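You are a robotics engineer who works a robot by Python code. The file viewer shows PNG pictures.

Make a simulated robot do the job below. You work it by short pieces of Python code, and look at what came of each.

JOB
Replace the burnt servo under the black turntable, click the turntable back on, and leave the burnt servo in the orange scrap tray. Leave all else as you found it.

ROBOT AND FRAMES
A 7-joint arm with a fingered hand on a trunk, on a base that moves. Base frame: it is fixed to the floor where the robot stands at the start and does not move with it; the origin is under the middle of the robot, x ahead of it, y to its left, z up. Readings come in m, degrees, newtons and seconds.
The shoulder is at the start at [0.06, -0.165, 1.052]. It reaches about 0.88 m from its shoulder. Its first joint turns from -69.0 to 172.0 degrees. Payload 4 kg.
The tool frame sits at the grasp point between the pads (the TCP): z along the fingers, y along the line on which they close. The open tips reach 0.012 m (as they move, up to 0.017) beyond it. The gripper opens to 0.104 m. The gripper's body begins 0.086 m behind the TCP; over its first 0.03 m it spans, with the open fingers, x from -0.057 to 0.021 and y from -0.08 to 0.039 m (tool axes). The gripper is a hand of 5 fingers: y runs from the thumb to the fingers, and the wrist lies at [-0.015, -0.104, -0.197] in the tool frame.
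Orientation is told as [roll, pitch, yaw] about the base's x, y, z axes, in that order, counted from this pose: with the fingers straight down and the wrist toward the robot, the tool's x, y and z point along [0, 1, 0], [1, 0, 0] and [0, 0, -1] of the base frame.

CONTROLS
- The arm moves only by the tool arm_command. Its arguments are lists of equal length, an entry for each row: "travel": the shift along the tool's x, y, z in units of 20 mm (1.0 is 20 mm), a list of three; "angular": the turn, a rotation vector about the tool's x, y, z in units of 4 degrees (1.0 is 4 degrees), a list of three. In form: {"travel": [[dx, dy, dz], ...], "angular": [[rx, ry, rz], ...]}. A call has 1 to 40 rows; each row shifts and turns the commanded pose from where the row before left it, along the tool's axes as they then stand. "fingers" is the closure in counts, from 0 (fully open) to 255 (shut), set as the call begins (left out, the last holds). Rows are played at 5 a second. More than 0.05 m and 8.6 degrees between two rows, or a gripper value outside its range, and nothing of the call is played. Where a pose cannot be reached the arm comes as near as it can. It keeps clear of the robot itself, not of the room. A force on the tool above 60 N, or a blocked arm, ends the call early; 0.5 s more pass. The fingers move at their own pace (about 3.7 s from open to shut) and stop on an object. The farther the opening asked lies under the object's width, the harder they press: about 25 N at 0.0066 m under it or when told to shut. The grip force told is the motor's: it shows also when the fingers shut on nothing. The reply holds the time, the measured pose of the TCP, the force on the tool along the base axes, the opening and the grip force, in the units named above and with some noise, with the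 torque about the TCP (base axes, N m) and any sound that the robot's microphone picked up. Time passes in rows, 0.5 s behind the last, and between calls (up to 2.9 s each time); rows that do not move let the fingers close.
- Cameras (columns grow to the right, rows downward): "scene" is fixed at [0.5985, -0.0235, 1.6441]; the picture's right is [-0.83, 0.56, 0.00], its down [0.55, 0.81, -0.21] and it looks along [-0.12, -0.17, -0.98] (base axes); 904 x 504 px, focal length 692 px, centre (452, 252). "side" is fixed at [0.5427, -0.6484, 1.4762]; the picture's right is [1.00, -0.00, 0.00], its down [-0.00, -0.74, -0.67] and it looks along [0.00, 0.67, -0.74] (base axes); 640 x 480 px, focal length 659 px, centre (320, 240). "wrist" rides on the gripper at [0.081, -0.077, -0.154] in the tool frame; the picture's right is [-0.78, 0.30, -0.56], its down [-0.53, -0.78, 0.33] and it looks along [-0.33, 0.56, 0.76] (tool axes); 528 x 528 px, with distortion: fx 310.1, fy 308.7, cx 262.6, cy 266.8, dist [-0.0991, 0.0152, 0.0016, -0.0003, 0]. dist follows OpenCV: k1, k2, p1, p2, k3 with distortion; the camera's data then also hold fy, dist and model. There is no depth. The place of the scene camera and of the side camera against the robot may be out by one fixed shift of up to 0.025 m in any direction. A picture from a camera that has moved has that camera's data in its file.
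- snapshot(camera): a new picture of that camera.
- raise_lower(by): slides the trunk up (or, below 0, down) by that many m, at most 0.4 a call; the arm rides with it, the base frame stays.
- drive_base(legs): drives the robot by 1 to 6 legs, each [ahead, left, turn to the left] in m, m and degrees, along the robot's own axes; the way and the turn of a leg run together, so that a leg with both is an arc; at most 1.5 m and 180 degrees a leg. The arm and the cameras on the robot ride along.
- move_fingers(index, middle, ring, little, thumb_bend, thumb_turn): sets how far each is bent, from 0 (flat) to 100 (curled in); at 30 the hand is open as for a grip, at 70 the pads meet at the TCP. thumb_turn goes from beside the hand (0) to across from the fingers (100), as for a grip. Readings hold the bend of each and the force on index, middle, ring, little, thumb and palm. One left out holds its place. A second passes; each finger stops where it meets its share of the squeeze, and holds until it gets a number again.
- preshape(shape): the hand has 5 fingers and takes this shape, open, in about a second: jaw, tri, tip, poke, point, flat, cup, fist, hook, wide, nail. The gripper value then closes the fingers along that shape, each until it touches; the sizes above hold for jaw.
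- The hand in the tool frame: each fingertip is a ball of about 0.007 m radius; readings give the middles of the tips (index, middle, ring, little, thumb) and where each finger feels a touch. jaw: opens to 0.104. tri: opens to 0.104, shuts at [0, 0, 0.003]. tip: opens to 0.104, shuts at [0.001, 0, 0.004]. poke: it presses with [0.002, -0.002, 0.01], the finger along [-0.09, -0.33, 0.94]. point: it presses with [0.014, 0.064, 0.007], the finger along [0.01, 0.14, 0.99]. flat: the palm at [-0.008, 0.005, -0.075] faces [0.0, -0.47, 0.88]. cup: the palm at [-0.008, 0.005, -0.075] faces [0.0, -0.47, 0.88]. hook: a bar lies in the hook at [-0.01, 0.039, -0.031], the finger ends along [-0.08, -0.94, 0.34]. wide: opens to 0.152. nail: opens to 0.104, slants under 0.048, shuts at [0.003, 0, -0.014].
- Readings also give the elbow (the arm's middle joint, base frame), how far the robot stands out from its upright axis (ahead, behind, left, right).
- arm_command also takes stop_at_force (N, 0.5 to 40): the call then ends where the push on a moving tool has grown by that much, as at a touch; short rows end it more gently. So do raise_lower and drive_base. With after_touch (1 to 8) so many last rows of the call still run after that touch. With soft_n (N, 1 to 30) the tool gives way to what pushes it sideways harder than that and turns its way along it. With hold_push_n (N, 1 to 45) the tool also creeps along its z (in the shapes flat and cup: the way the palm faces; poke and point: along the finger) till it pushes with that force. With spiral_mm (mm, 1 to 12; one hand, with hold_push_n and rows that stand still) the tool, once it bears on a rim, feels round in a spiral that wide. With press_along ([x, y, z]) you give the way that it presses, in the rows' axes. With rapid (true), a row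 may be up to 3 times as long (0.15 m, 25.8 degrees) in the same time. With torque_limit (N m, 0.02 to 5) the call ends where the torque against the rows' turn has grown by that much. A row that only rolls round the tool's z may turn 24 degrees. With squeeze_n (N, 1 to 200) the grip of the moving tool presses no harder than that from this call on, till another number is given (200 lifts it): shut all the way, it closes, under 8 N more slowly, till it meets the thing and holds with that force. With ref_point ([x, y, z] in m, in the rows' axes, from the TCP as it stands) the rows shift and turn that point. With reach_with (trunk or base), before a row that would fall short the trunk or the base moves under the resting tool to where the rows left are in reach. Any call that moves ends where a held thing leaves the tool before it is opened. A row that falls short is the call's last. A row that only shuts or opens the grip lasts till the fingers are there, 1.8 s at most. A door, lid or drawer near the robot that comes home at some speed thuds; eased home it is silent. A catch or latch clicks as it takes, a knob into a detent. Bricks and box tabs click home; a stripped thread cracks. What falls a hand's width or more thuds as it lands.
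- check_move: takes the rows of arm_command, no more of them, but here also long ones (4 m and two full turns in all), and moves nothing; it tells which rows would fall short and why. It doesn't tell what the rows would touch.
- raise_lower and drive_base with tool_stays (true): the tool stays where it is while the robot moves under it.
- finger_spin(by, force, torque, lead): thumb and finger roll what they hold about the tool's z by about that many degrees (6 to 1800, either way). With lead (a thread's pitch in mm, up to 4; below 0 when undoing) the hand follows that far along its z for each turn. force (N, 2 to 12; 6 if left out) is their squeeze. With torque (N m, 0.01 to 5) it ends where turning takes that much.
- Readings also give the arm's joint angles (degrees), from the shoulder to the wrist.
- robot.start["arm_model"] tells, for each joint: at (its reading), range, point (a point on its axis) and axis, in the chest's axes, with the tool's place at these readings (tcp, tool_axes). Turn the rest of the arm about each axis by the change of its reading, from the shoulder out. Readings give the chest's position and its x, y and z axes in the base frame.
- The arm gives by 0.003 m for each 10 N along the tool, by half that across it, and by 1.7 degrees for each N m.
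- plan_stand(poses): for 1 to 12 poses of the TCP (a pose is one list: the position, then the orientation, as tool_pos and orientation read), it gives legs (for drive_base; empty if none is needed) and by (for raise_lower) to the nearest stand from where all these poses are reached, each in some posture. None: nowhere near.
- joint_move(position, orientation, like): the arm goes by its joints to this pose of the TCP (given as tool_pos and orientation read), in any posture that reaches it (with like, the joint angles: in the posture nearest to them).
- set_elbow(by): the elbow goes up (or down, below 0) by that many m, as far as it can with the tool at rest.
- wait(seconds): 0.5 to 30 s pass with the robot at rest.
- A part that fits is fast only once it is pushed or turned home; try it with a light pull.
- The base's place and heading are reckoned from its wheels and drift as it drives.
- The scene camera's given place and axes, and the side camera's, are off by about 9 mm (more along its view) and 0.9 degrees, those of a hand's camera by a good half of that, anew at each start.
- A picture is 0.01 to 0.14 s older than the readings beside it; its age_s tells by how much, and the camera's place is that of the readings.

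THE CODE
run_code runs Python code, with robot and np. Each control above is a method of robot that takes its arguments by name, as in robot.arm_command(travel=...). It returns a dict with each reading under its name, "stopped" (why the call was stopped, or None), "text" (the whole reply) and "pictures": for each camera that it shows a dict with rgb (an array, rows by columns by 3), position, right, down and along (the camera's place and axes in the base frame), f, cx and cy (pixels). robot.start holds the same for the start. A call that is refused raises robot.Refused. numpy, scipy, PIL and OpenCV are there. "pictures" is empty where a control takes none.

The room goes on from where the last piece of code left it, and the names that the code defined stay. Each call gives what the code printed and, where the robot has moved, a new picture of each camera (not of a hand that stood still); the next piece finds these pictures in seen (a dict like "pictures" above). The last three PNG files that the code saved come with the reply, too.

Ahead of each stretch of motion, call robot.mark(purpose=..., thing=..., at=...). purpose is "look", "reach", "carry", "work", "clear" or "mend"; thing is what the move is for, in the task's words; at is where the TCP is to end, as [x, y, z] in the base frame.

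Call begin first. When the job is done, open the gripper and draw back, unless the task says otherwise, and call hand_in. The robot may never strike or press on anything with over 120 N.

Request:
begin()

```text
The code runs in /workdir/runs/start0.
t: 0.0
tool_pos: [0.4376, -0.2877, 0.979]
orientation: [0.1, 0.0, -0.1]
ft_force: [-0.3, -0.1, -0.1]
torque: [0.03, 0.01, -0.04]
gripper_width: 0.1036
finger_force: 0.1
shape: jaw
bend: [30.0, 30.0, 30.0, 30.0, 30.0, 97.0]
finger forces: [0.0, 0.1, 0.1, 0.1, 0.0, 0.0]
fingertips: [[0.0067, 0.0579, 0.0024], [-0.0111, 0.0586, 0.0033], [-0.0278, 0.0592, -0.0003], [-0.0436, 0.057, -0.0187], [0.0001, -0.0595, 0.0022]]
joint angles: [7.4, 117.9, 3.5, 127.8, 93.4, -53.1, 44.9]
elbow: [0.0596, -0.4658, 1.215]
trunk travel left (down, up): [-0.547, 0.363]
robot x, y, heading: [-0.0007, -0.0007, 0.3]
stands out: [0.512, 0.24, 0.24, 0.55]
chest position: [0.0017, -0.0036, 1.0509]
chest axes: [[1.0, 0.0, -0.0011], [0.0, 1.0, 0.0034], [0.0011, -0.0034, 1.0]]
at 0 s; pictures: scene, wrist, side
```

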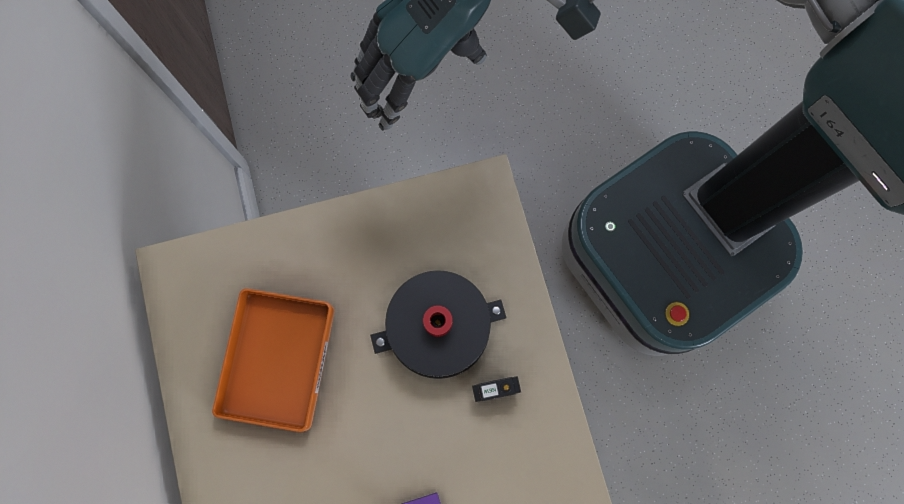

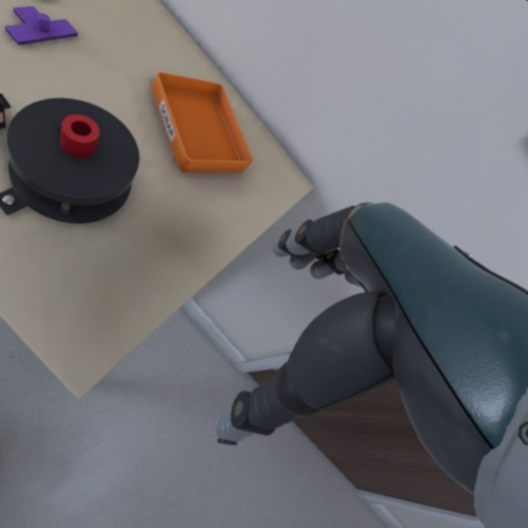

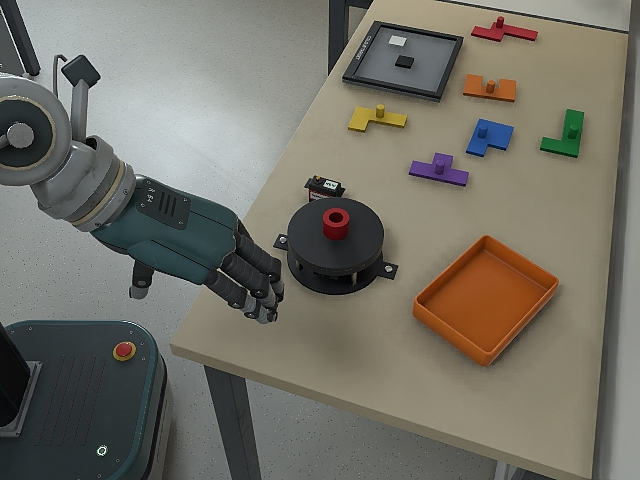

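```python
from PIL import Image
import cv2, json
S=robot.start
print({k:(v if k!='pictures' else None) for k,v in S.items()})
for c,p in S['pictures'].items():
    print(c,{k:v for k,v in p.items() if k!='rgb'})
def crop(p,box,s,name):
    im=Image.fromarray(p['rgb']).crop(box)
    im=im.resize((int(im.width*s),int(im.height*s)),Image.BICUBIC); im.save(name)
P0=S['pictures']
crop(P0['scene'],(350,250,550,420),5,'a.png')
crop(P0['side'],(260,160,420,310),6,'b.png')
crop(P0['wrist'],(0,70,180,250),5,'c.png')
```

```text
{'stopped': None, 'text': 't: 0.0\ntool_pos: [0.4376, -0.2877, 0.979]\norientation: [0.1, 0.0, -0.1]\nft_force: [-0.3, -0.1, -0.1]\ntorque: [0.03, 0.01, -0.04]\ngripper_width: 0.1036\nfinger_force: 0.1\nshape: jaw\nbend: [30.0, 30.0, 30.0, 30.0, 30.0, 97.0]\nfinger forces: [0.0, 0.1, 0.1, 0.1, 0.0, 0.0]\nfingertips: [[0.0067, 0.0579, 0.0024], [-0.0111, 0.0586, 0.0033], [-0.0278, 0.0592, -0.0003], [-0.0436, 0.057, -0.0187], [0.0001, -0.0595, 0.0022]]\njoint angles: [7.4, 117.9, 3.5, 127.8, 93.4, -53.1, 44.9]\nelbow: [0.0596, -0.4658, 1.215]\ntrunk travel left (down, up): [-0.547, 0.363]\nrobot x, y, heading: [-0.0007, -0.0007, 0.3]\nstands out: [0.512, 0.24, 0.24, 0.55]\nchest position: [0.0017, -0.0036, 1.0509]\nchest axes: [[1.0, 0.0, -0.0011], [0.0, 1.0, 0.0034], [0.0011, -0.0034, 1.0]]', 't': 0.0, 'tool_pos': [0.4376, -0.2877, 0.979], 'orientation': [0.1, 0.0, -0.1], 'ft_force': [-0.3, -0.1, -0.1], 'torque': [0.03, 0.01, -0.04], 'gripper_width': 0.1036, 'finger_force': 0.1, 'shape': 'jaw', 'bend': [30.0, 30.0, 30.0, 30.0, 30.0, 97.0], 'finger forces': [0.0, 0.1, 0.1, 0.1, 0.0, 0.0], 'fingertips': [[0.0067, 0.0579, 0.0024], [-0.0111, 0.0586, 0.0033], [-0.0278, 0.0592, -0.0003], [-0.0436, 0.057, -0.0187], [0.0001, -0.0595, 0.0022]], 'joint angles': [7.4,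 117.9, 3.5, 127.8, 93.4, -53.1, 44.9], 'elbow': [0.0596, -0.4658, 1.215], 'trunk travel left (down, up)': [-0.547, 0.363], 'robot x, y, heading': [-0.0007, -0.0007, 0.3], 'stands out': [0.512, 0.24, 0.24, 0.55], 'chest position': [0.0017, -0.0036, 1.0509], 'chest axes': [[1.0, 0.0, -0.0011], [0.0, 1.0, 0.0034], [0.0011, -0.0034, 1.0]], 'pictures': None, 'arm_model': {'at': [7.4, 117.9, 3.54, 127.76, 93.38, -53.1, 44.9], 'range': [[-66.0, 170.0], [-23.0, 147.0], [-147.0, 147.0], [2.0, 144.0], [-164.0, 164.0], [-115.0, 115.0], [-172.0, 172.0]], 'point': [[0.0588, -0.0914, 0.0003], [0.0588, -0.1614, 0.0005], [0.0526, -0.2514, 0.0482], [0.0578, -0.4607, 0.163], [0.1522, -0.4166, 0.1582], [0.3294, -0.294, 0.1276], [0.3625, -0.2942, 0.0837]], 'axis': [[0.0, -1.0, 0.0034], [-0.9915, -0.0004, -0.1299], [-0.0608, -0.8822, 0.4669], [-0.1758, 0.4699, 0.865], [0.814, 0.5636, -0.1407], [0.5631, -0.7059, 0.4297], [0.6029, -0.0048, -0.7978]], 'slides': [False, False, False, False, False, False, False], 'tcp': [0.4341, -0.2801, -0.0696], 'tool_axes': [[0.0002, 1.0, -0.0058], [1.0, -0.0002, 0.0014], [0.0014, -0.0058, -1.0]]}}
scene {'position': array([ 0.5985, -0.0235,  1.6441]), 'right': array([-0.827 ,  0.5621,  0.    ]), 'down': array([ 0.5496,  0.8086, -0.21  ]), 'along': array([-0.118 , -0.1737, -0.9777]), 'f': 692.4, 'cx': 452.0, 'cy': 252.0, 'age_s': 0.09}
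wrist {'position': array([ 0.3578, -0.2067,  1.1334]), 'right': array([ 0.2957, -0.7763,  0.5568]), 'down': array([-0.7771, -0.5344, -0.3324]), 'along': array([ 0.5556, -0.3344, -0.7612]), 'f': 310.1, 'cx': 262.6, 'cy': 266.8, 'fy': 308.7, 'dist': array([-0.0991,  0.0152,  0.0016, -0.0003,  0.    ]), 'model': 'radial', 'age_s': 0.086}
side {'position': array([ 0.5427, -0.6484,  1.4762]), 'right': array([ 1.    , -0.0025,  0.    ]), 'down': array([-0.0018, -0.7409, -0.6716]), 'along': array([ 0.0017,  0.6716, -0.7409]), 'f': 659.4, 'cx': 320.0, 'cy': 240.0, 'age_s': 0.08}
at 0 s; pictures: a.png, b.png, c.png
```

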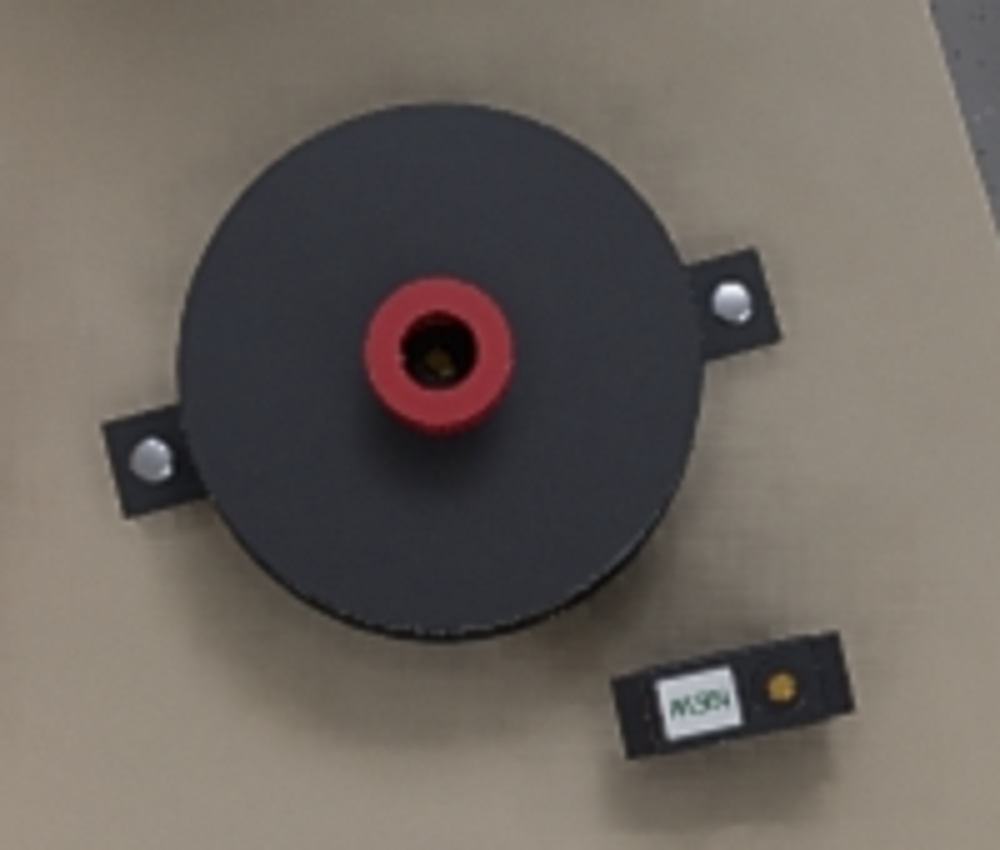

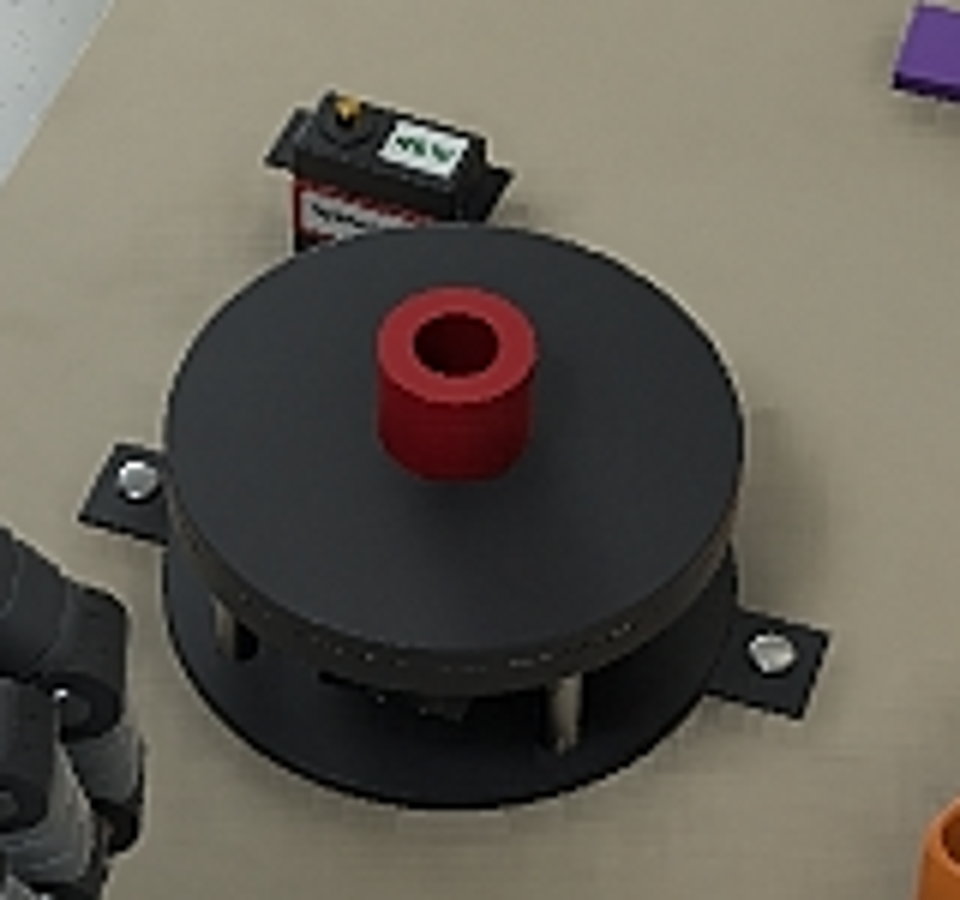

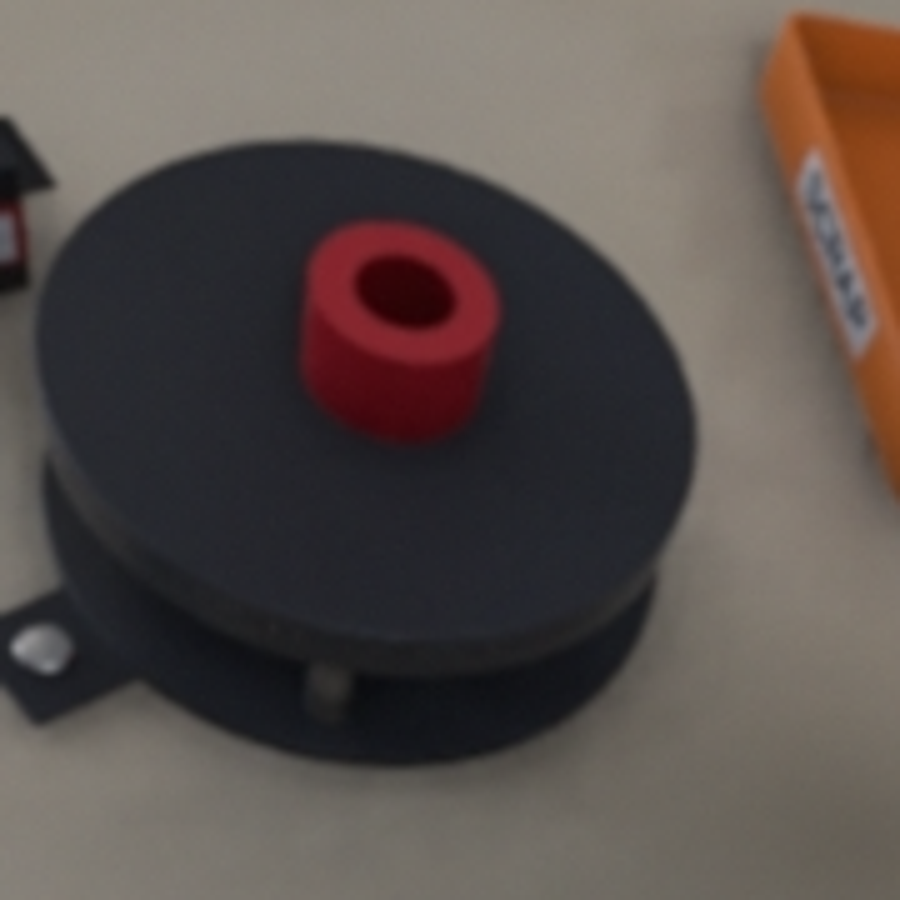

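```python
from scipy.spatial.transform import Rotation as Rot
from scipy.optimize import least_squares
np.set_printoptions(precision=4,suppress=True,linewidth=160)
def ray(p,uv):
    if 'dist' in p:
        K=np.array([[p['f'],0,p['cx']],[0,p['fy'],p['cy']],[0,0,1]])
        x,y=cv2.undistortPoints(np.array([[uv]],float),K,np.array(p['dist']))[0,0]
    else:
        x=(uv[0]-p['cx'])/p['f']; y=(uv[1]-p['cy'])/p['f']
    d=x*np.array(p['right'])+y*np.array(p['down'])+np.array(p['along'])
    return np.array(p['position']),d/np.linalg.norm(d)
def proj(p,X):
    X=np.atleast_2d(X)-np.array(p['position'])
    c=np.stack([X@p['right'],X@p['down'],X@p['along']],1)
    x=c[:,0]/c[:,2]; y=c[:,1]/c[:,2]
    if 'dist' in p:
        k1,k2,p1,p2,k3=p['dist']; r2=x*x+y*y; k=1+k1*r2+k2*r2**2+k3*r2**3
        x,y=x*k+2*p1*x*y+p2*(r2+2*x*x), y*k+p1*(r2+2*y*y)+2*p2*x*y
        return np.stack([p['f']*x+p['cx'],p['fy']*y+p['cy']],1).squeeze()
    return np.stack([p['f']*x+p['cx'],p['f']*y+p['cy']],1).squeeze()
def tri(obs):
    A=np.zeros((3,3));b=np.zeros(3)
    for p,uv in obs:
        o,d=ray(p,uv); M=np.eye(3)-np.outer(d,d); A+=M;b+=M@o
    X=np.linalg.solve(A,b)
    return X,[np.round(proj(p,X)-uv,1) for p,uv in obs]
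def onz(p,uv,z):
    o,d=ray(p,uv); return o+d*(z-o[2])/d[2]
sc,sd,w0=P0['scene'],P0['side'],P0['wrist']
def A(x,y): return (350+x/5-.5,250+y/5-.5)
def B(x,y): return (260+x/6-.5,160+y/6-.5)
def C(x,y): return (x/5-.5,70+y/5-.5)
feat={'hub':(A(439,354),B(457,345),C(403,292)),
'boltR':(A(732,301),B(138,480),C(42,648)),
'boltL':(A(152,458),B(772,652),None),
'shaft':(A(781,686),B(346,104),None),
'label':(A(699,703),B(423,149),None),
'corner1':((506,154),(170,344),(80,397)),
'corner2':((137,249),None,(313,187)),
'tabR1':(A(755,247),B(79,518),C(39,724)),
}
for k,v in feat.items():
    print(k,tri([(p,uv) for p,uv in zip((sc,sd,w0),v) if uv is not None]))
    if v[1] is not None: print('   ss',tri([(sc,v[0]),(sd,v[1])]))
for i in range(3):
    for c in ('scene','side','wrist'):
        r=robot.snapshot(camera=c)
print(r.keys(), r['text'])
crop(sc,(100,100,640,504),2.4,'a.png')
crop(sd,(0,0,640,480),2,'b.png')
crop(w0,(0,0,528,528),2,'c.png')
```

```text
hub (array([ 0.5592, -0.0983,  0.8946]), [array([5.9, 1.2]), array([-3.2,  9. ]), array([  3.9, -13.2])])
   ss (array([ 0.5637, -0.101 ,  0.9129]), [array([ 0.8, -0.4]), array([0.8, 0.1])])
boltR (array([ 0.4914, -0.0781,  0.8344]), [array([ 5.3, -0.7]), array([-3. ,  7.1]), array([  2.9, -12.7])])
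   ss (array([ 0.4975, -0.0798,  0.8498]), [array([ 1.1, -0.7]), array([1.2, 0.1])])
boltL (array([ 0.629 , -0.1252,  0.8467]), [array([ 0.3, -0.1]), array([0.3, 0. ])])
   ss (array([ 0.629 , -0.1252,  0.8467]), [array([ 0.3, -0.1]), array([0.3, 0. ])])
shaft (array([ 0.5416, -0.0032,  0.8883]), [array([ 0.8, -0.5]), array([0.8, 0.1])])
   ss (array([ 0.5416, -0.0032,  0.8883]), [array([ 0.8, -0.5]), array([0.8, 0.1])])
label (array([ 0.5582, -0.0101,  0.8812]), [array([ 0.5, -0.3]), array([0.5, 0. ])])
   ss (array([ 0.5582, -0.0101,  0.8812]), [array([ 0.5, -0.3]), array([0.5, 0. ])])
corner1 (array([ 0.3706, -0.2295,  0.8338]), [array([ 4.9, -0.5]), array([-0.8,  1.7]), array([ 5.6, -6.5])])
   ss (array([ 0.3751, -0.2311,  0.8392]), [array([ 1.5, -1.1]), array([2.1, 0.3])])
corner2 (array([ 0.8193, -0.3938,  0.8012]), [array([1.3, 2.1]), array([1.5, 0.7])])
tabR1 (array([ 0.4792, -0.0863,  0.8321]), [array([ 5.1, -1.1]), array([-2.7,  6.7]), array([  2.4, -12.5])])
   ss (array([ 0.4852, -0.0874,  0.8461]), [array([ 1.2, -0.8]), array([1.3, 0.2])])
dict_keys(['stopped', 'text', 'taken', 'pictures']) taken
at 0 s; pictures: a.png, b.png, c.png
```

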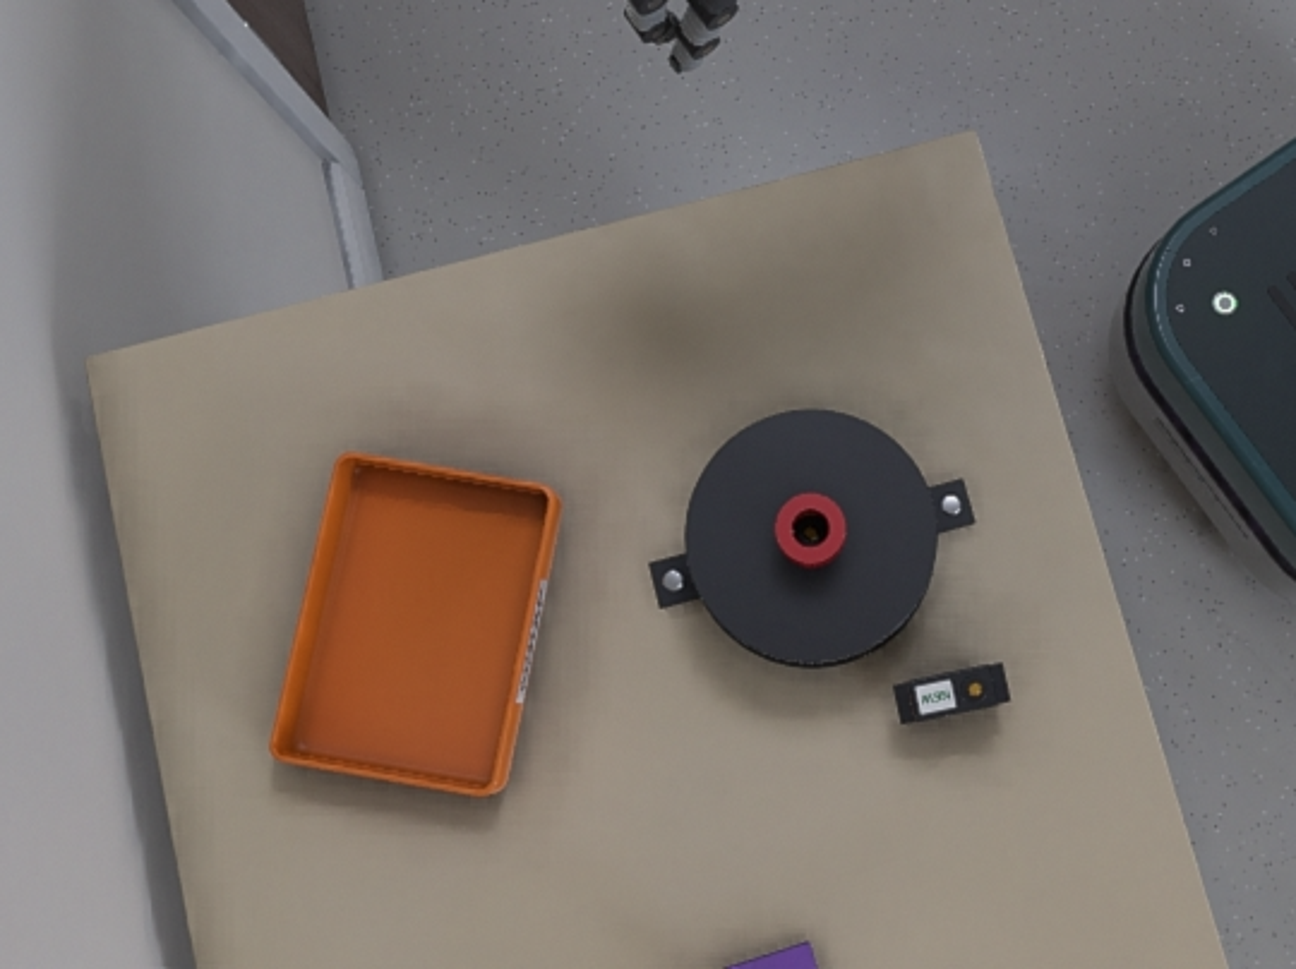

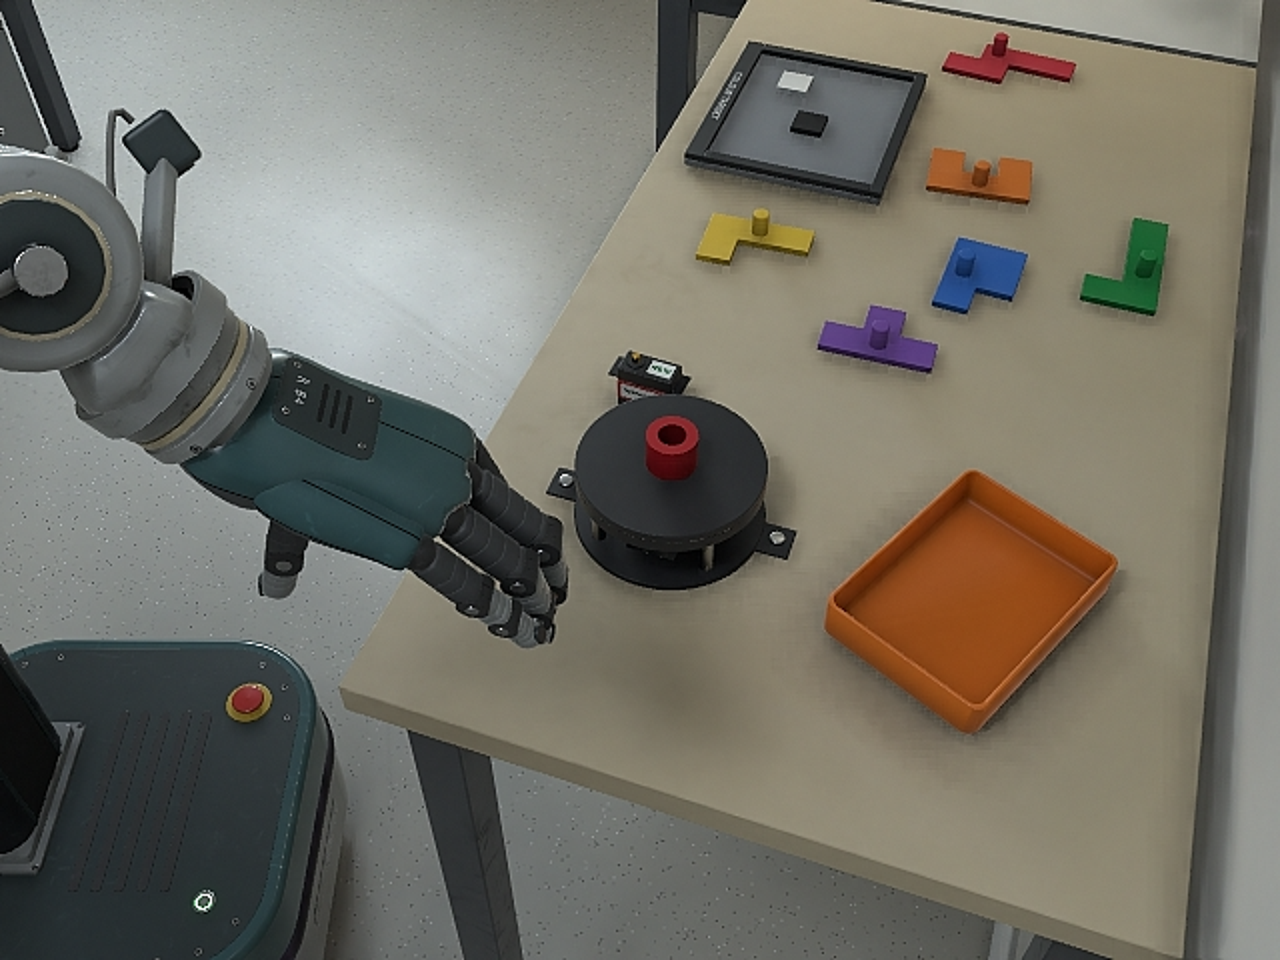

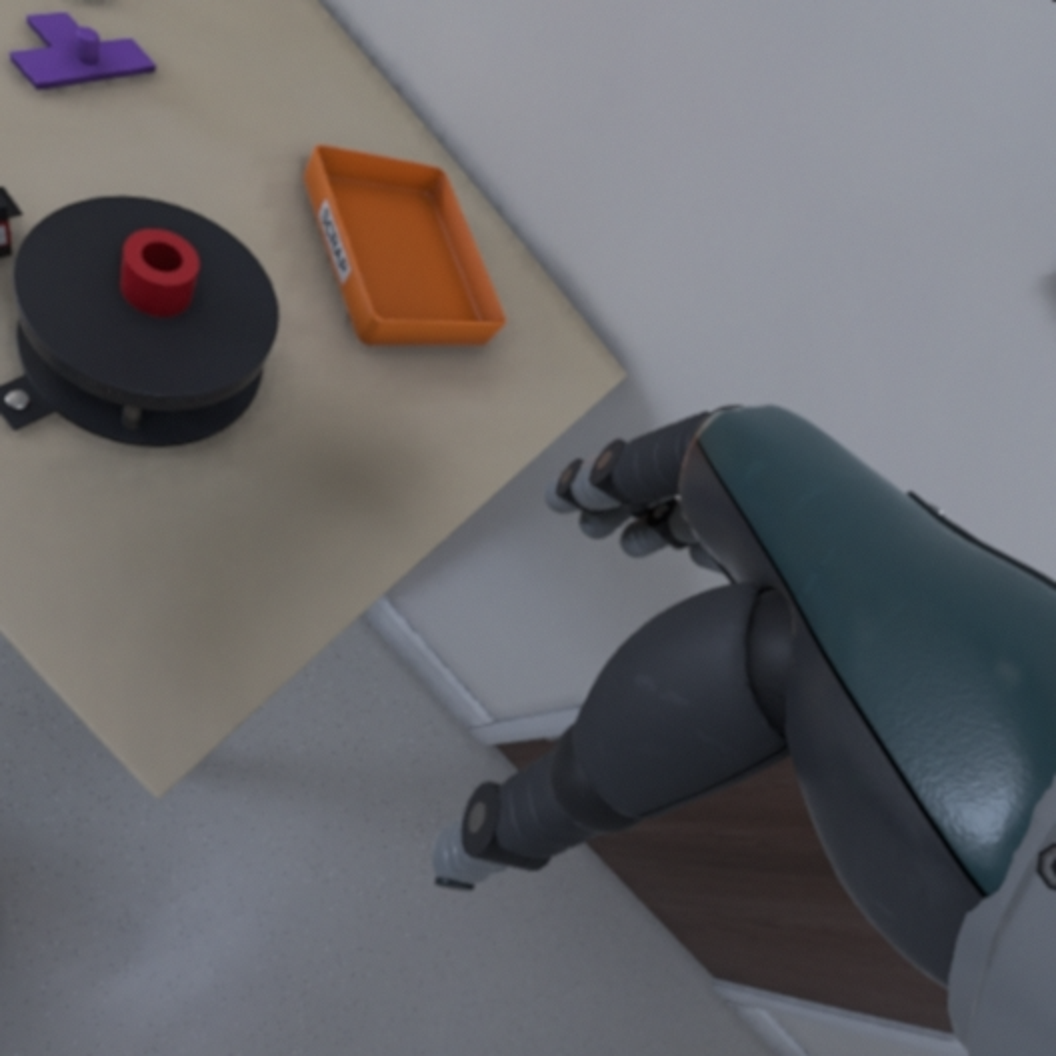

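```python
from PIL import ImageDraw
R0=np.array([[0,1,0],[1,0,0],[0,0,-1.]]).T
def Rof(o): return Rot.from_euler('xyz',o,degrees=True).as_matrix()@R0
def oof(R): return Rot.from_matrix(R@R0.T).as_euler('xyz',degrees=True)
def snap(c,n=4):
    ps=[robot.snapshot(camera=c)['pictures'][c] for i in range(n)]
    p=dict(ps[-1]); p['rgb']=np.mean([q['rgb'].astype(float) for q in ps],0).round().astype(np.uint8)
    for k in ('position','right','down','along'): p[k]=np.mean([q[k] for q in ps],0)
    return p
def view(p,box,s,name,pts=None,gamma=1.0,grid=10,lines=None):
    a=p['rgb'].astype(float)/255
    a=(255*a**gamma).astype(np.uint8)
    im=Image.fromarray(a).crop(box)
    im=im.resize((int(im.width*s),int(im.height*s)),Image.BICUBIC)
    d=ImageDraw.Draw(im)
    f=lambda u,v:((u+.5-box[0])*s,(v+.5-box[1])*s)
    if grid:
        for u in range((box[0]//grid+1)*grid,box[2],grid):
            x,_=f(u,0); d.line([x,0,x,8],fill=(255,255,0)); d.text((x+2,8),str(u),fill=(255,255,0))
        for v in range((box[1]//grid+1)*grid,box[3],grid):
            _,y=f(0,v); d.line([0,y,8,y],fill=(255,255,0)); d.text((10,y-5),str(v),fill=(255,255,0))
    if pts is not None:
        for u,v in np.atleast_2d(pts):
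            x,y=f(u,v); d.line([x-5,y,x+5,y],fill=(0,255,0)); d.line([x,y-5,x,y+5],fill=(0,255,0))
    if lines is not None:
        for L in lines: d.line([f(*q) for q in L],fill=(0,255,255))
    im.save(name)
def tips(r): return np.array(r['tool_pos'])+np.array(r['fingertips'])@Rof(r['orientation']).T
sc,sd,w0=snap('scene',6),snap('side',6),snap('wrist',6)
T=tips(S); print(T)
view(sc,(340,0,510,140),6,'a.png',proj(sc,T),.7)
view(sd,(115,240,295,335),6,'b.png',proj(sd,T),.7)
view(w0,(200,210,380,460),4,'c.png',proj(w0,T),.7)
Rt=Rof(S['orientation'])
print(Rt.T@(w0['position']-S['tool_pos']),[Rt.T@w0[k] for k in ('right','down','along')])
```

```text
[[ 0.4955 -0.2811  0.9766]
 [ 0.4962 -0.2989  0.9757]
 [ 0.4968 -0.3156  0.9793]
 [ 0.4945 -0.3314  0.9976]
 [ 0.3781 -0.2875  0.9768]]
[ 0.0811 -0.0799 -0.1543] [array([-0.7748,  0.2971, -0.5582]), array([-0.5363, -0.7762,  0.3315]), array([-0.3348,  0.5562,  0.7606])]
at 0 s; pictures: a.png, b.png, c.png
```

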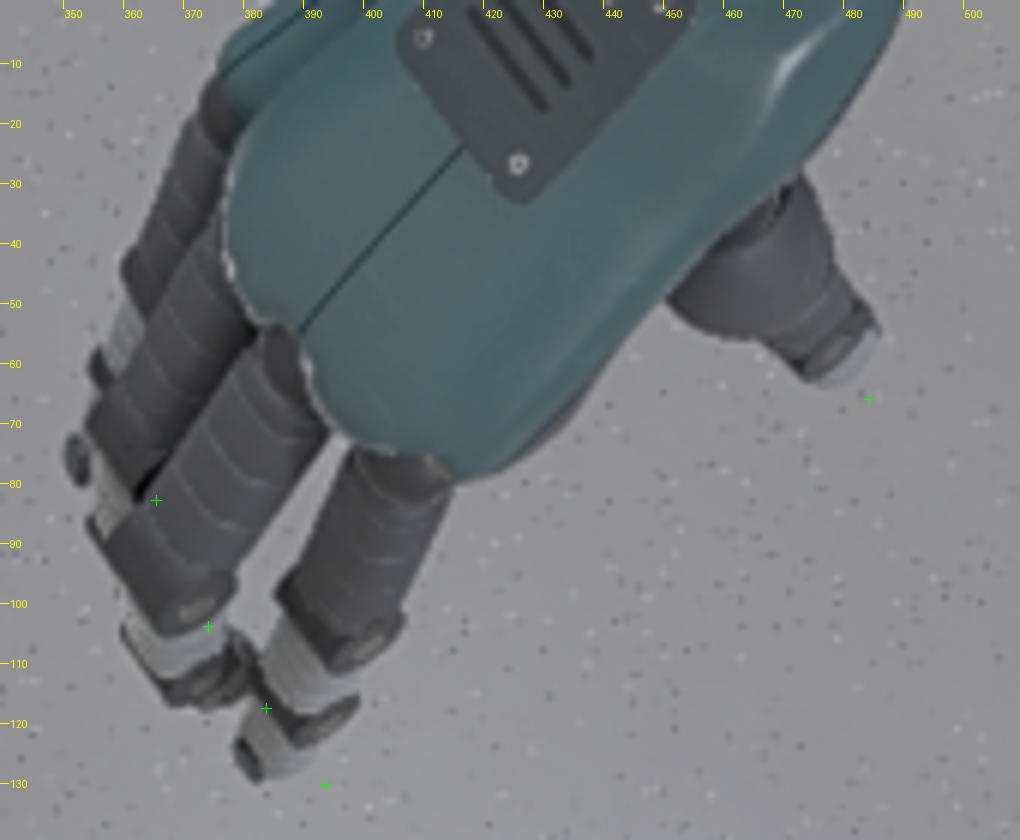

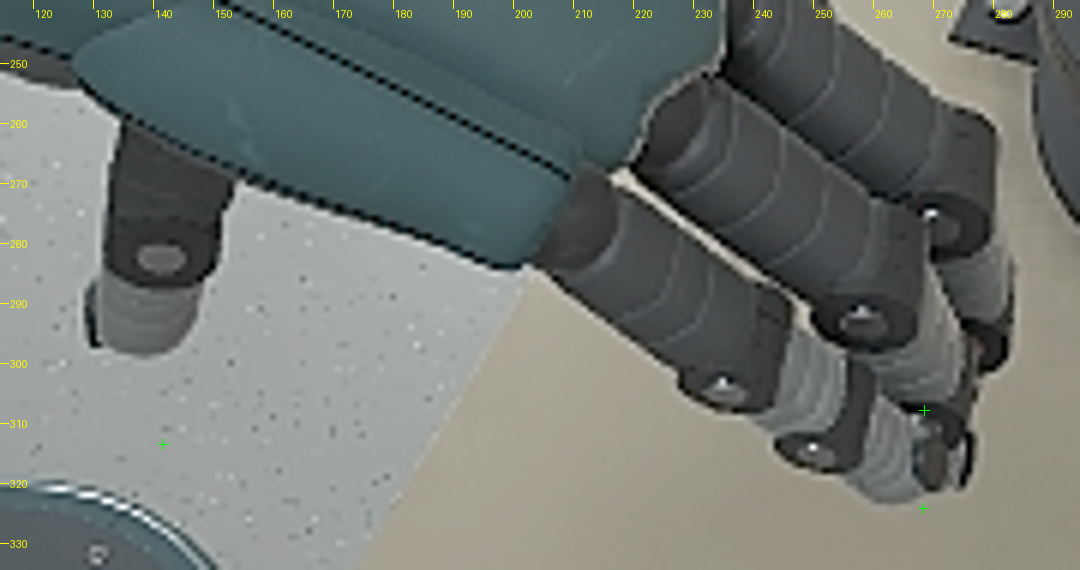

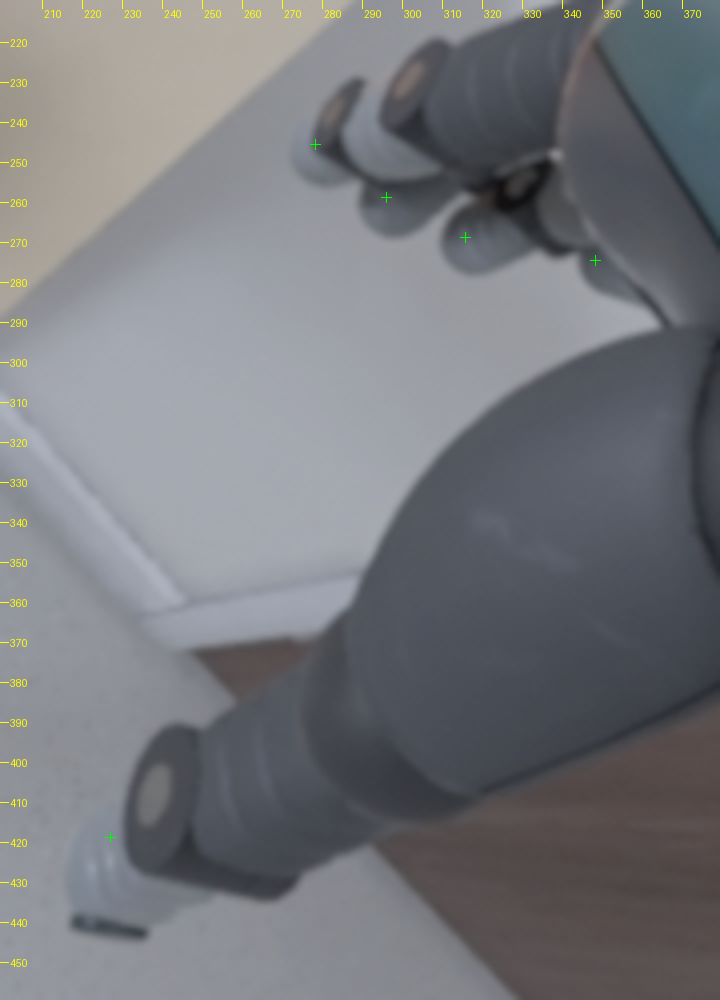

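```python
view(sc,(200,270,350,440),6,'a.png',None,.8)
view(sd,(400,140,570,380),5,'b.png',None,.8)
view(w0,(0,0,270,200),5,'c.png',None,.8)
```

```text
at 0 s; pictures: a.png, b.png, c.png
```

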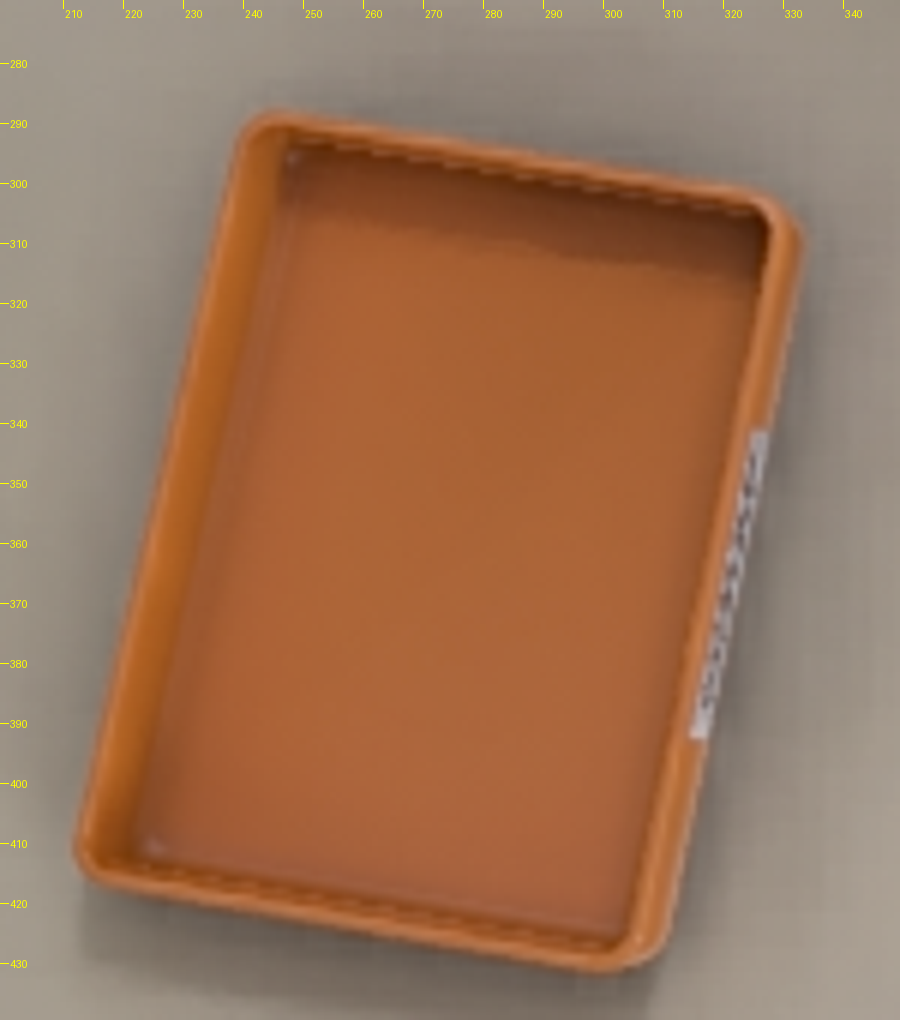

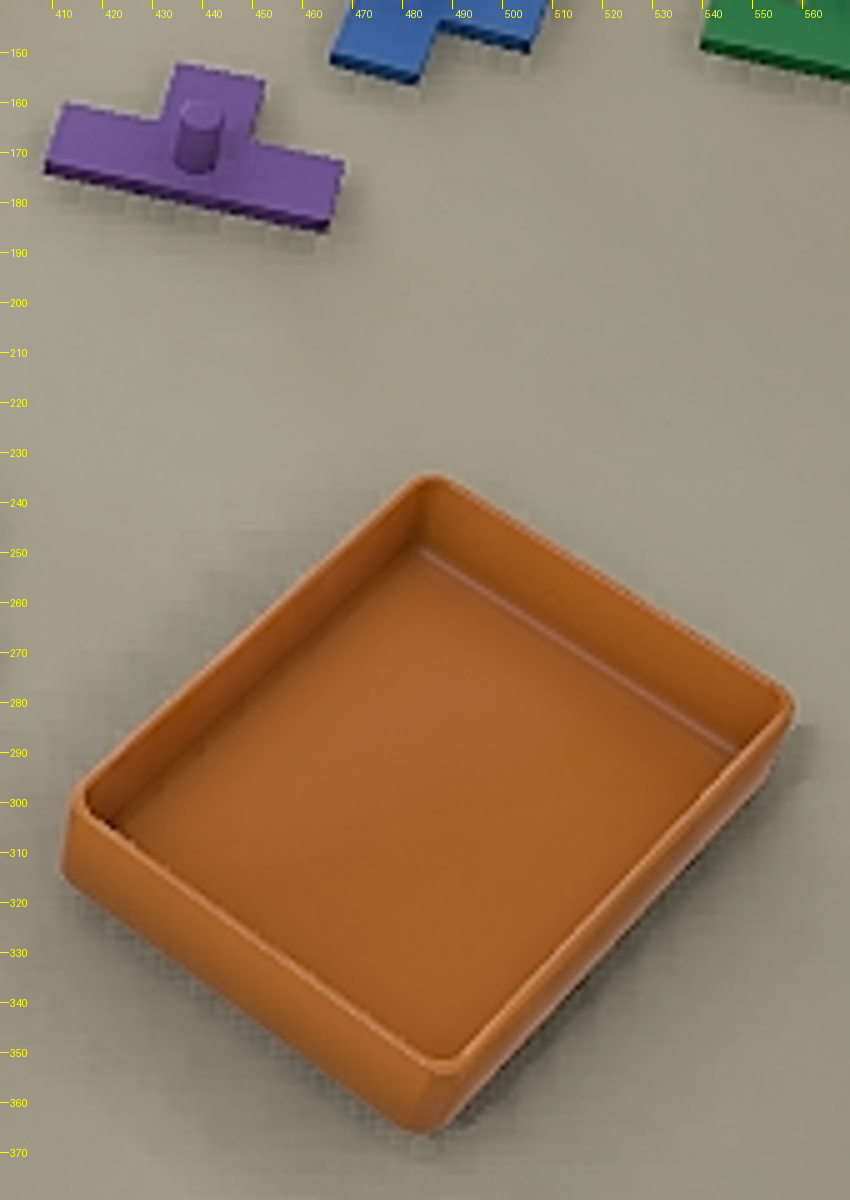

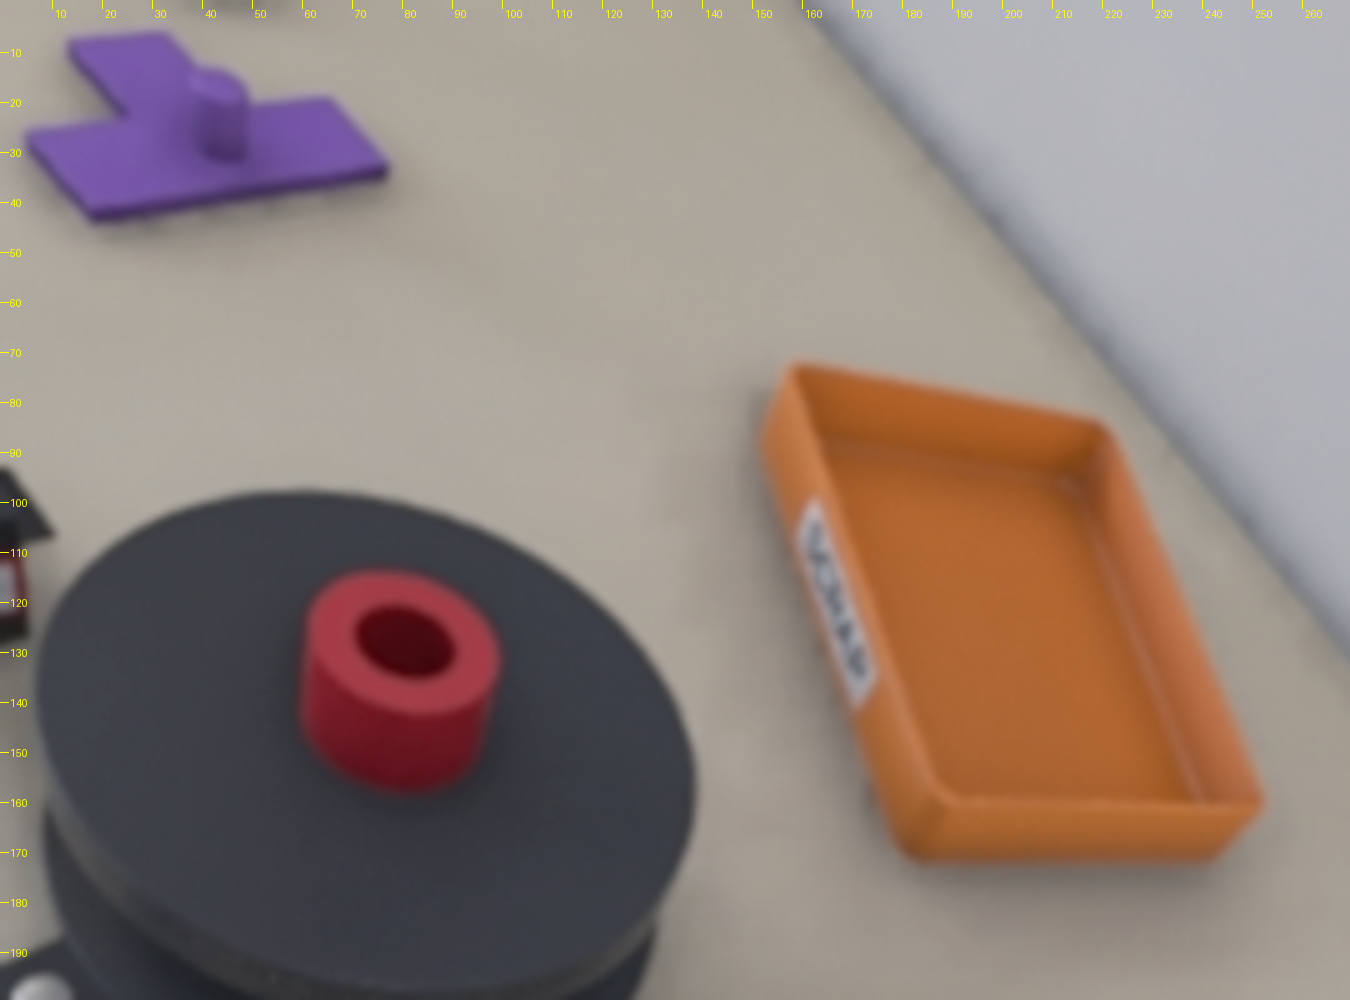

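```python
def Z(box,s): return lambda x,y:(box[0]+x/s-.5,box[1]+y/s-.5)
a=Z((200,270),6);b=Z((400,140),5);c=Z((0,0),5)
PIC={'sc':('scene',sc),'sd':('side',sd),'w0':('wrist',w0)}
OBS=[]  # (name,pic,uv,sigma)
def add(n,s=0.7,**kw):
    for k,v in kw.items():
        if v is not None: OBS.append((n,k,np.array(v,float),s))
for k,v in feat.items(): add(k,0.6 if 'corner' not in k else 1.0,sc=v[0],sd=v[1],w0=v[2])
add('t1',1,sc=a(775,205),sd=b(80,800),w0=c(942,798))
add('t2',1,sc=a(255,122),sd=b(442,1067),w0=c(1260,803))
add('t3',1,sc=a(86,868),sd=b(790,705),w0=c(1105,425))
add('t4',1,sc=a(630,957),sd=b(431,476),w0=c(794,366))
add('p1',1,sd=b(45,161),w0=c(92,210),sc=(437,492))
add('p2',1,sd=b(329,219),w0=c(390,165))
add('p3',1,sd=b(64,102),w0=c(24,132))
add('p4',1,sd=b(345,161),w0=c(330,97))
add('p5',1,sd=b(176,64),w0=c(66,40))
add('p6',1,sd=b(266,81),w0=c(168,32))
KN=[('w0',T[0],(280.5,247.5),2),('w0',T[1],(297.8,260.3),2),('w0',T[2],(318,269.5),2),('w0',T[4],(228,426),3),
('sd',T[4],(138.5,290.5),1.5),('sd',T[3],(263,315.5),1.5),('sc',T[0],(386,122),1.5)]
SAME=[['t1','t2','t3','t4'],['p1','p2','p3','p4','p5','p6'],['corner1','corner2'],['boltR','boltL']]
def corr(kind,p,x):
    q=dict(p); M=np.array([p['right'],p['down'],p['along']]).T
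    i={'scene':3,'side':9,'wrist':15}[kind]
    q['position']=np.array(p['position'])+M@x[i:i+3]+(x[:3] if kind!='wrist' else 0)
    M2=M@Rot.from_rotvec(x[i+3:i+6]).as_matrix()
    q['right'],q['down'],q['along']=M2.T
    return q
def bundle(verbose=True):
    global XC,PT
    names=sorted({o[0] for o in OBS if sum(q[0]==o[0] for q in OBS)>1})
    X0=[tri([(PIC[o[1]][1],o[2]) for o in OBS if o[0]==n])[0] for n in names]
    wk=[k for k in PIC if PIC[k][0]=='wrist']
    d=np.radians
    sig=np.array([.013]*3+([.004,.004,.008]+[d(.55)]*3)*2+[.0025,.0025,.004]+[d(.35)]*3)
    def cams(x):
        cs={k:corr(v[0],v[1],x) for k,v in PIC.items()}
        for j,k in enumerate(wk):
            e=x[21+6*j:27+6*j]; cs[k]['position']=cs[k]['position']+e[:3]
            Q=Rot.from_rotvec(e[3:]).as_matrix()
            for ax in('right','down','along'): cs[k][ax]=Q@cs[k][ax]
        return cs
    n0=21+6*len(wk)
    def f(x):
        cs=cams(x); P=dict(zip(names,x[n0:].reshape(-1,3)))
        r=[x[:21]/sig,x[21:n0]/np.tile([.0005]*3+[d(.08)]*3,len(wk))]
        for n,k,uv,s in OBS:
            if n in P: r.append((proj(cs[k],P[n])-uv)/s)
        for k,X,uv,s in KN: r.append((proj(cs[k],X)-uv)/s)
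        for g in SAME:
            z=np.array([P[n][2] for n in g]); r.append((z-z.mean())/.0004)
        return np.concatenate(r)
    res=least_squares(f,np.concatenate([np.zeros(n0),np.ravel(X0)]),x_scale=.01,loss='soft_l1',f_scale=2)
    x=res.x; XC=x[:21]; PT=dict(zip(names,x[n0:].reshape(-1,3)))
    sdv=np.sqrt(np.diag(np.linalg.inv(res.jac.T@res.jac)))[n0:].reshape(-1,3)
    cs=cams(x)
    if verbose:
        print('cost',res.cost,'prior',np.round(XC/sig,1))
        for n,s in zip(names,sdv): print(n,PT[n],np.round(s*1000,1),[(o[1],*np.round(proj(cs[o[1]],PT[n])-o[2],1).tolist()) for o in OBS if o[0]==n])
        for k,X,uv,s in KN: print(k,np.round(proj(cs[k],X)-uv,1))
    return cs
CS=bundle()
```

```text
cost 9.575903444122726 prior [-0.2 -0.1 -1.2  0.6  0.1 -1.1 -0.8  0.3  0.7  0.3  0.9  0.5 -1.3 -0.  -0.4 -0.1 -0.6  1.1 -0.4 -0.6  0.2]
boltL [ 0.6295 -0.1218  0.8045] [2.3 2.  3. ] [('sc', 0.0, 0.0), ('sd', 0.0, 0.0)]
boltR [ 0.4933 -0.0734  0.8044] [1.5 2.2 3. ] [('sc', 0.3, 0.1), ('sd', -0.1, -0.0), ('w0', 0.3, -0.1)]
corner1 [ 0.3674 -0.2301  0.7977] [1.4 1.4 3.2] [('sc', -0.7, -0.1), ('sd', -0.3, -0.5), ('w0', -0.1, 0.1)]
corner2 [ 0.8152 -0.3882  0.7978] [4.  2.7 3.2] [('sc', -0.3, -0.0), ('w0', -0.6, 0.4)]
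hub [ 0.5619 -0.0968  0.8724] [1.7 1.9 2.2] [('sc', -0.0, -0.1), ('sd', 0.1, -0.0), ('w0', -0.1, 0.0)]
label [ 0.5564 -0.0013  0.8359] [2.  2.8 3.2] [('sc', 0.1, -0.0), ('sd', 0.1, 0.0)]
p1 [0.6708 0.059  0.8038] [3.1 3.5 3.7] [('sd', -0.4, 0.0), ('w0', -0.1, 0.1), ('sc', -0.3, 0.2)]
p2 [0.7502 0.0345 0.8037] [3.9 3.6 3.7] [('sd', -0.1, 0.3), ('w0', -0.0, -0.2)]
p3 [0.6792 0.0844 0.8038] [3.4 4.  3.7] [('sd', 0.0, 0.2), ('w0', -0.1, -0.1)]
p4 [0.7584 0.0593 0.8037] [4.  3.8 3.7] [('sd', -0.1, 0.1), ('w0', 0.1, -0.2)]
p5 [0.7143 0.1023 0.8037] [3.7 4.2 3.7] [('sd', -0.0, -0.2), ('w0', 0.1, 0.1)]
p6 [0.7401 0.0943 0.8037] [3.9 4.1 3.7] [('sd', -0.1, 0.0), ('w0', 0.1, -0.1)]
shaft [0.5392 0.0059 0.8429] [1.9 2.8 3.1] [('sc', 0.2, -0.1), ('sd', 0.3, 0.0)]
t1 [ 0.6544 -0.1889  0.8281] [2.4 1.7 2.7] [('sc', 0.0, 0.7), ('sd', -0.6, 0.5), ('w0', 0.4, -0.2)]
t2 [ 0.7289 -0.2609  0.8281] [3.  1.7 2.7] [('sc', 0.6, 0.1), ('sd', 0.6, 0.0), ('w0', 0.0, 0.5)]
t3 [ 0.8296 -0.1578  0.828 ] [4.  2.2 2.7] [('sc', -0.3, -0.5), ('sd', 0.0, -1.0), ('w0', 0.1, 0.1)]
t4 [ 0.7543 -0.0853  0.8281] [3.4 2.4 2.7] [('sc', -0.9, -0.0), ('sd', -0.5, -0.1), ('w0', -0.6, 0.1)]
tabR1 [ 0.4808 -0.0817  0.8011] [1.5 2.2 3.1] [('sc', -0.0, -0.1), ('sd', 0.1, 0.0), ('w0', -0.1, -0.0)]
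w0 [-0.4 -1. ]
w0 [ 0.5 -0.3]
w0 [0.4 0.5]
w0 [-0.1 -0.9]
sd [ 0.2 -0.5]
sd [-0.2  1.6]
sc [0.8 0.5]
at 0 s; pictures: none, as the robot has not moved
```

```python
cs,cd,cw=CS['sc'],CS['sd'],CS['w0']
def circ(c,r,z,n=60): 
    t=np.linspace(0,2*np.pi,n); return np.stack([c[0]+r*np.cos(t),c[1]+r*np.sin(t),np.full(n,z)],1)
H=PT['hub']
model=[circ(H,.017,.8724),circ(H,.017,.8484),circ(H,.0625,.8484),circ(H,.0625,.836),circ(H,.0625,.801)]
view(cs,(360,260,530,410),6,'a.png',None,.55,lines=[proj(cs,m) for m in model])
view(cd,(265,165,405,305),7,'b.png',None,.55,lines=[proj(cd,m) for m in model])
view(cd,(265,165,405,305),8,'c.png',None,.45)
```

```text
at 0 s; pictures: a.png, b.png, c.png
```

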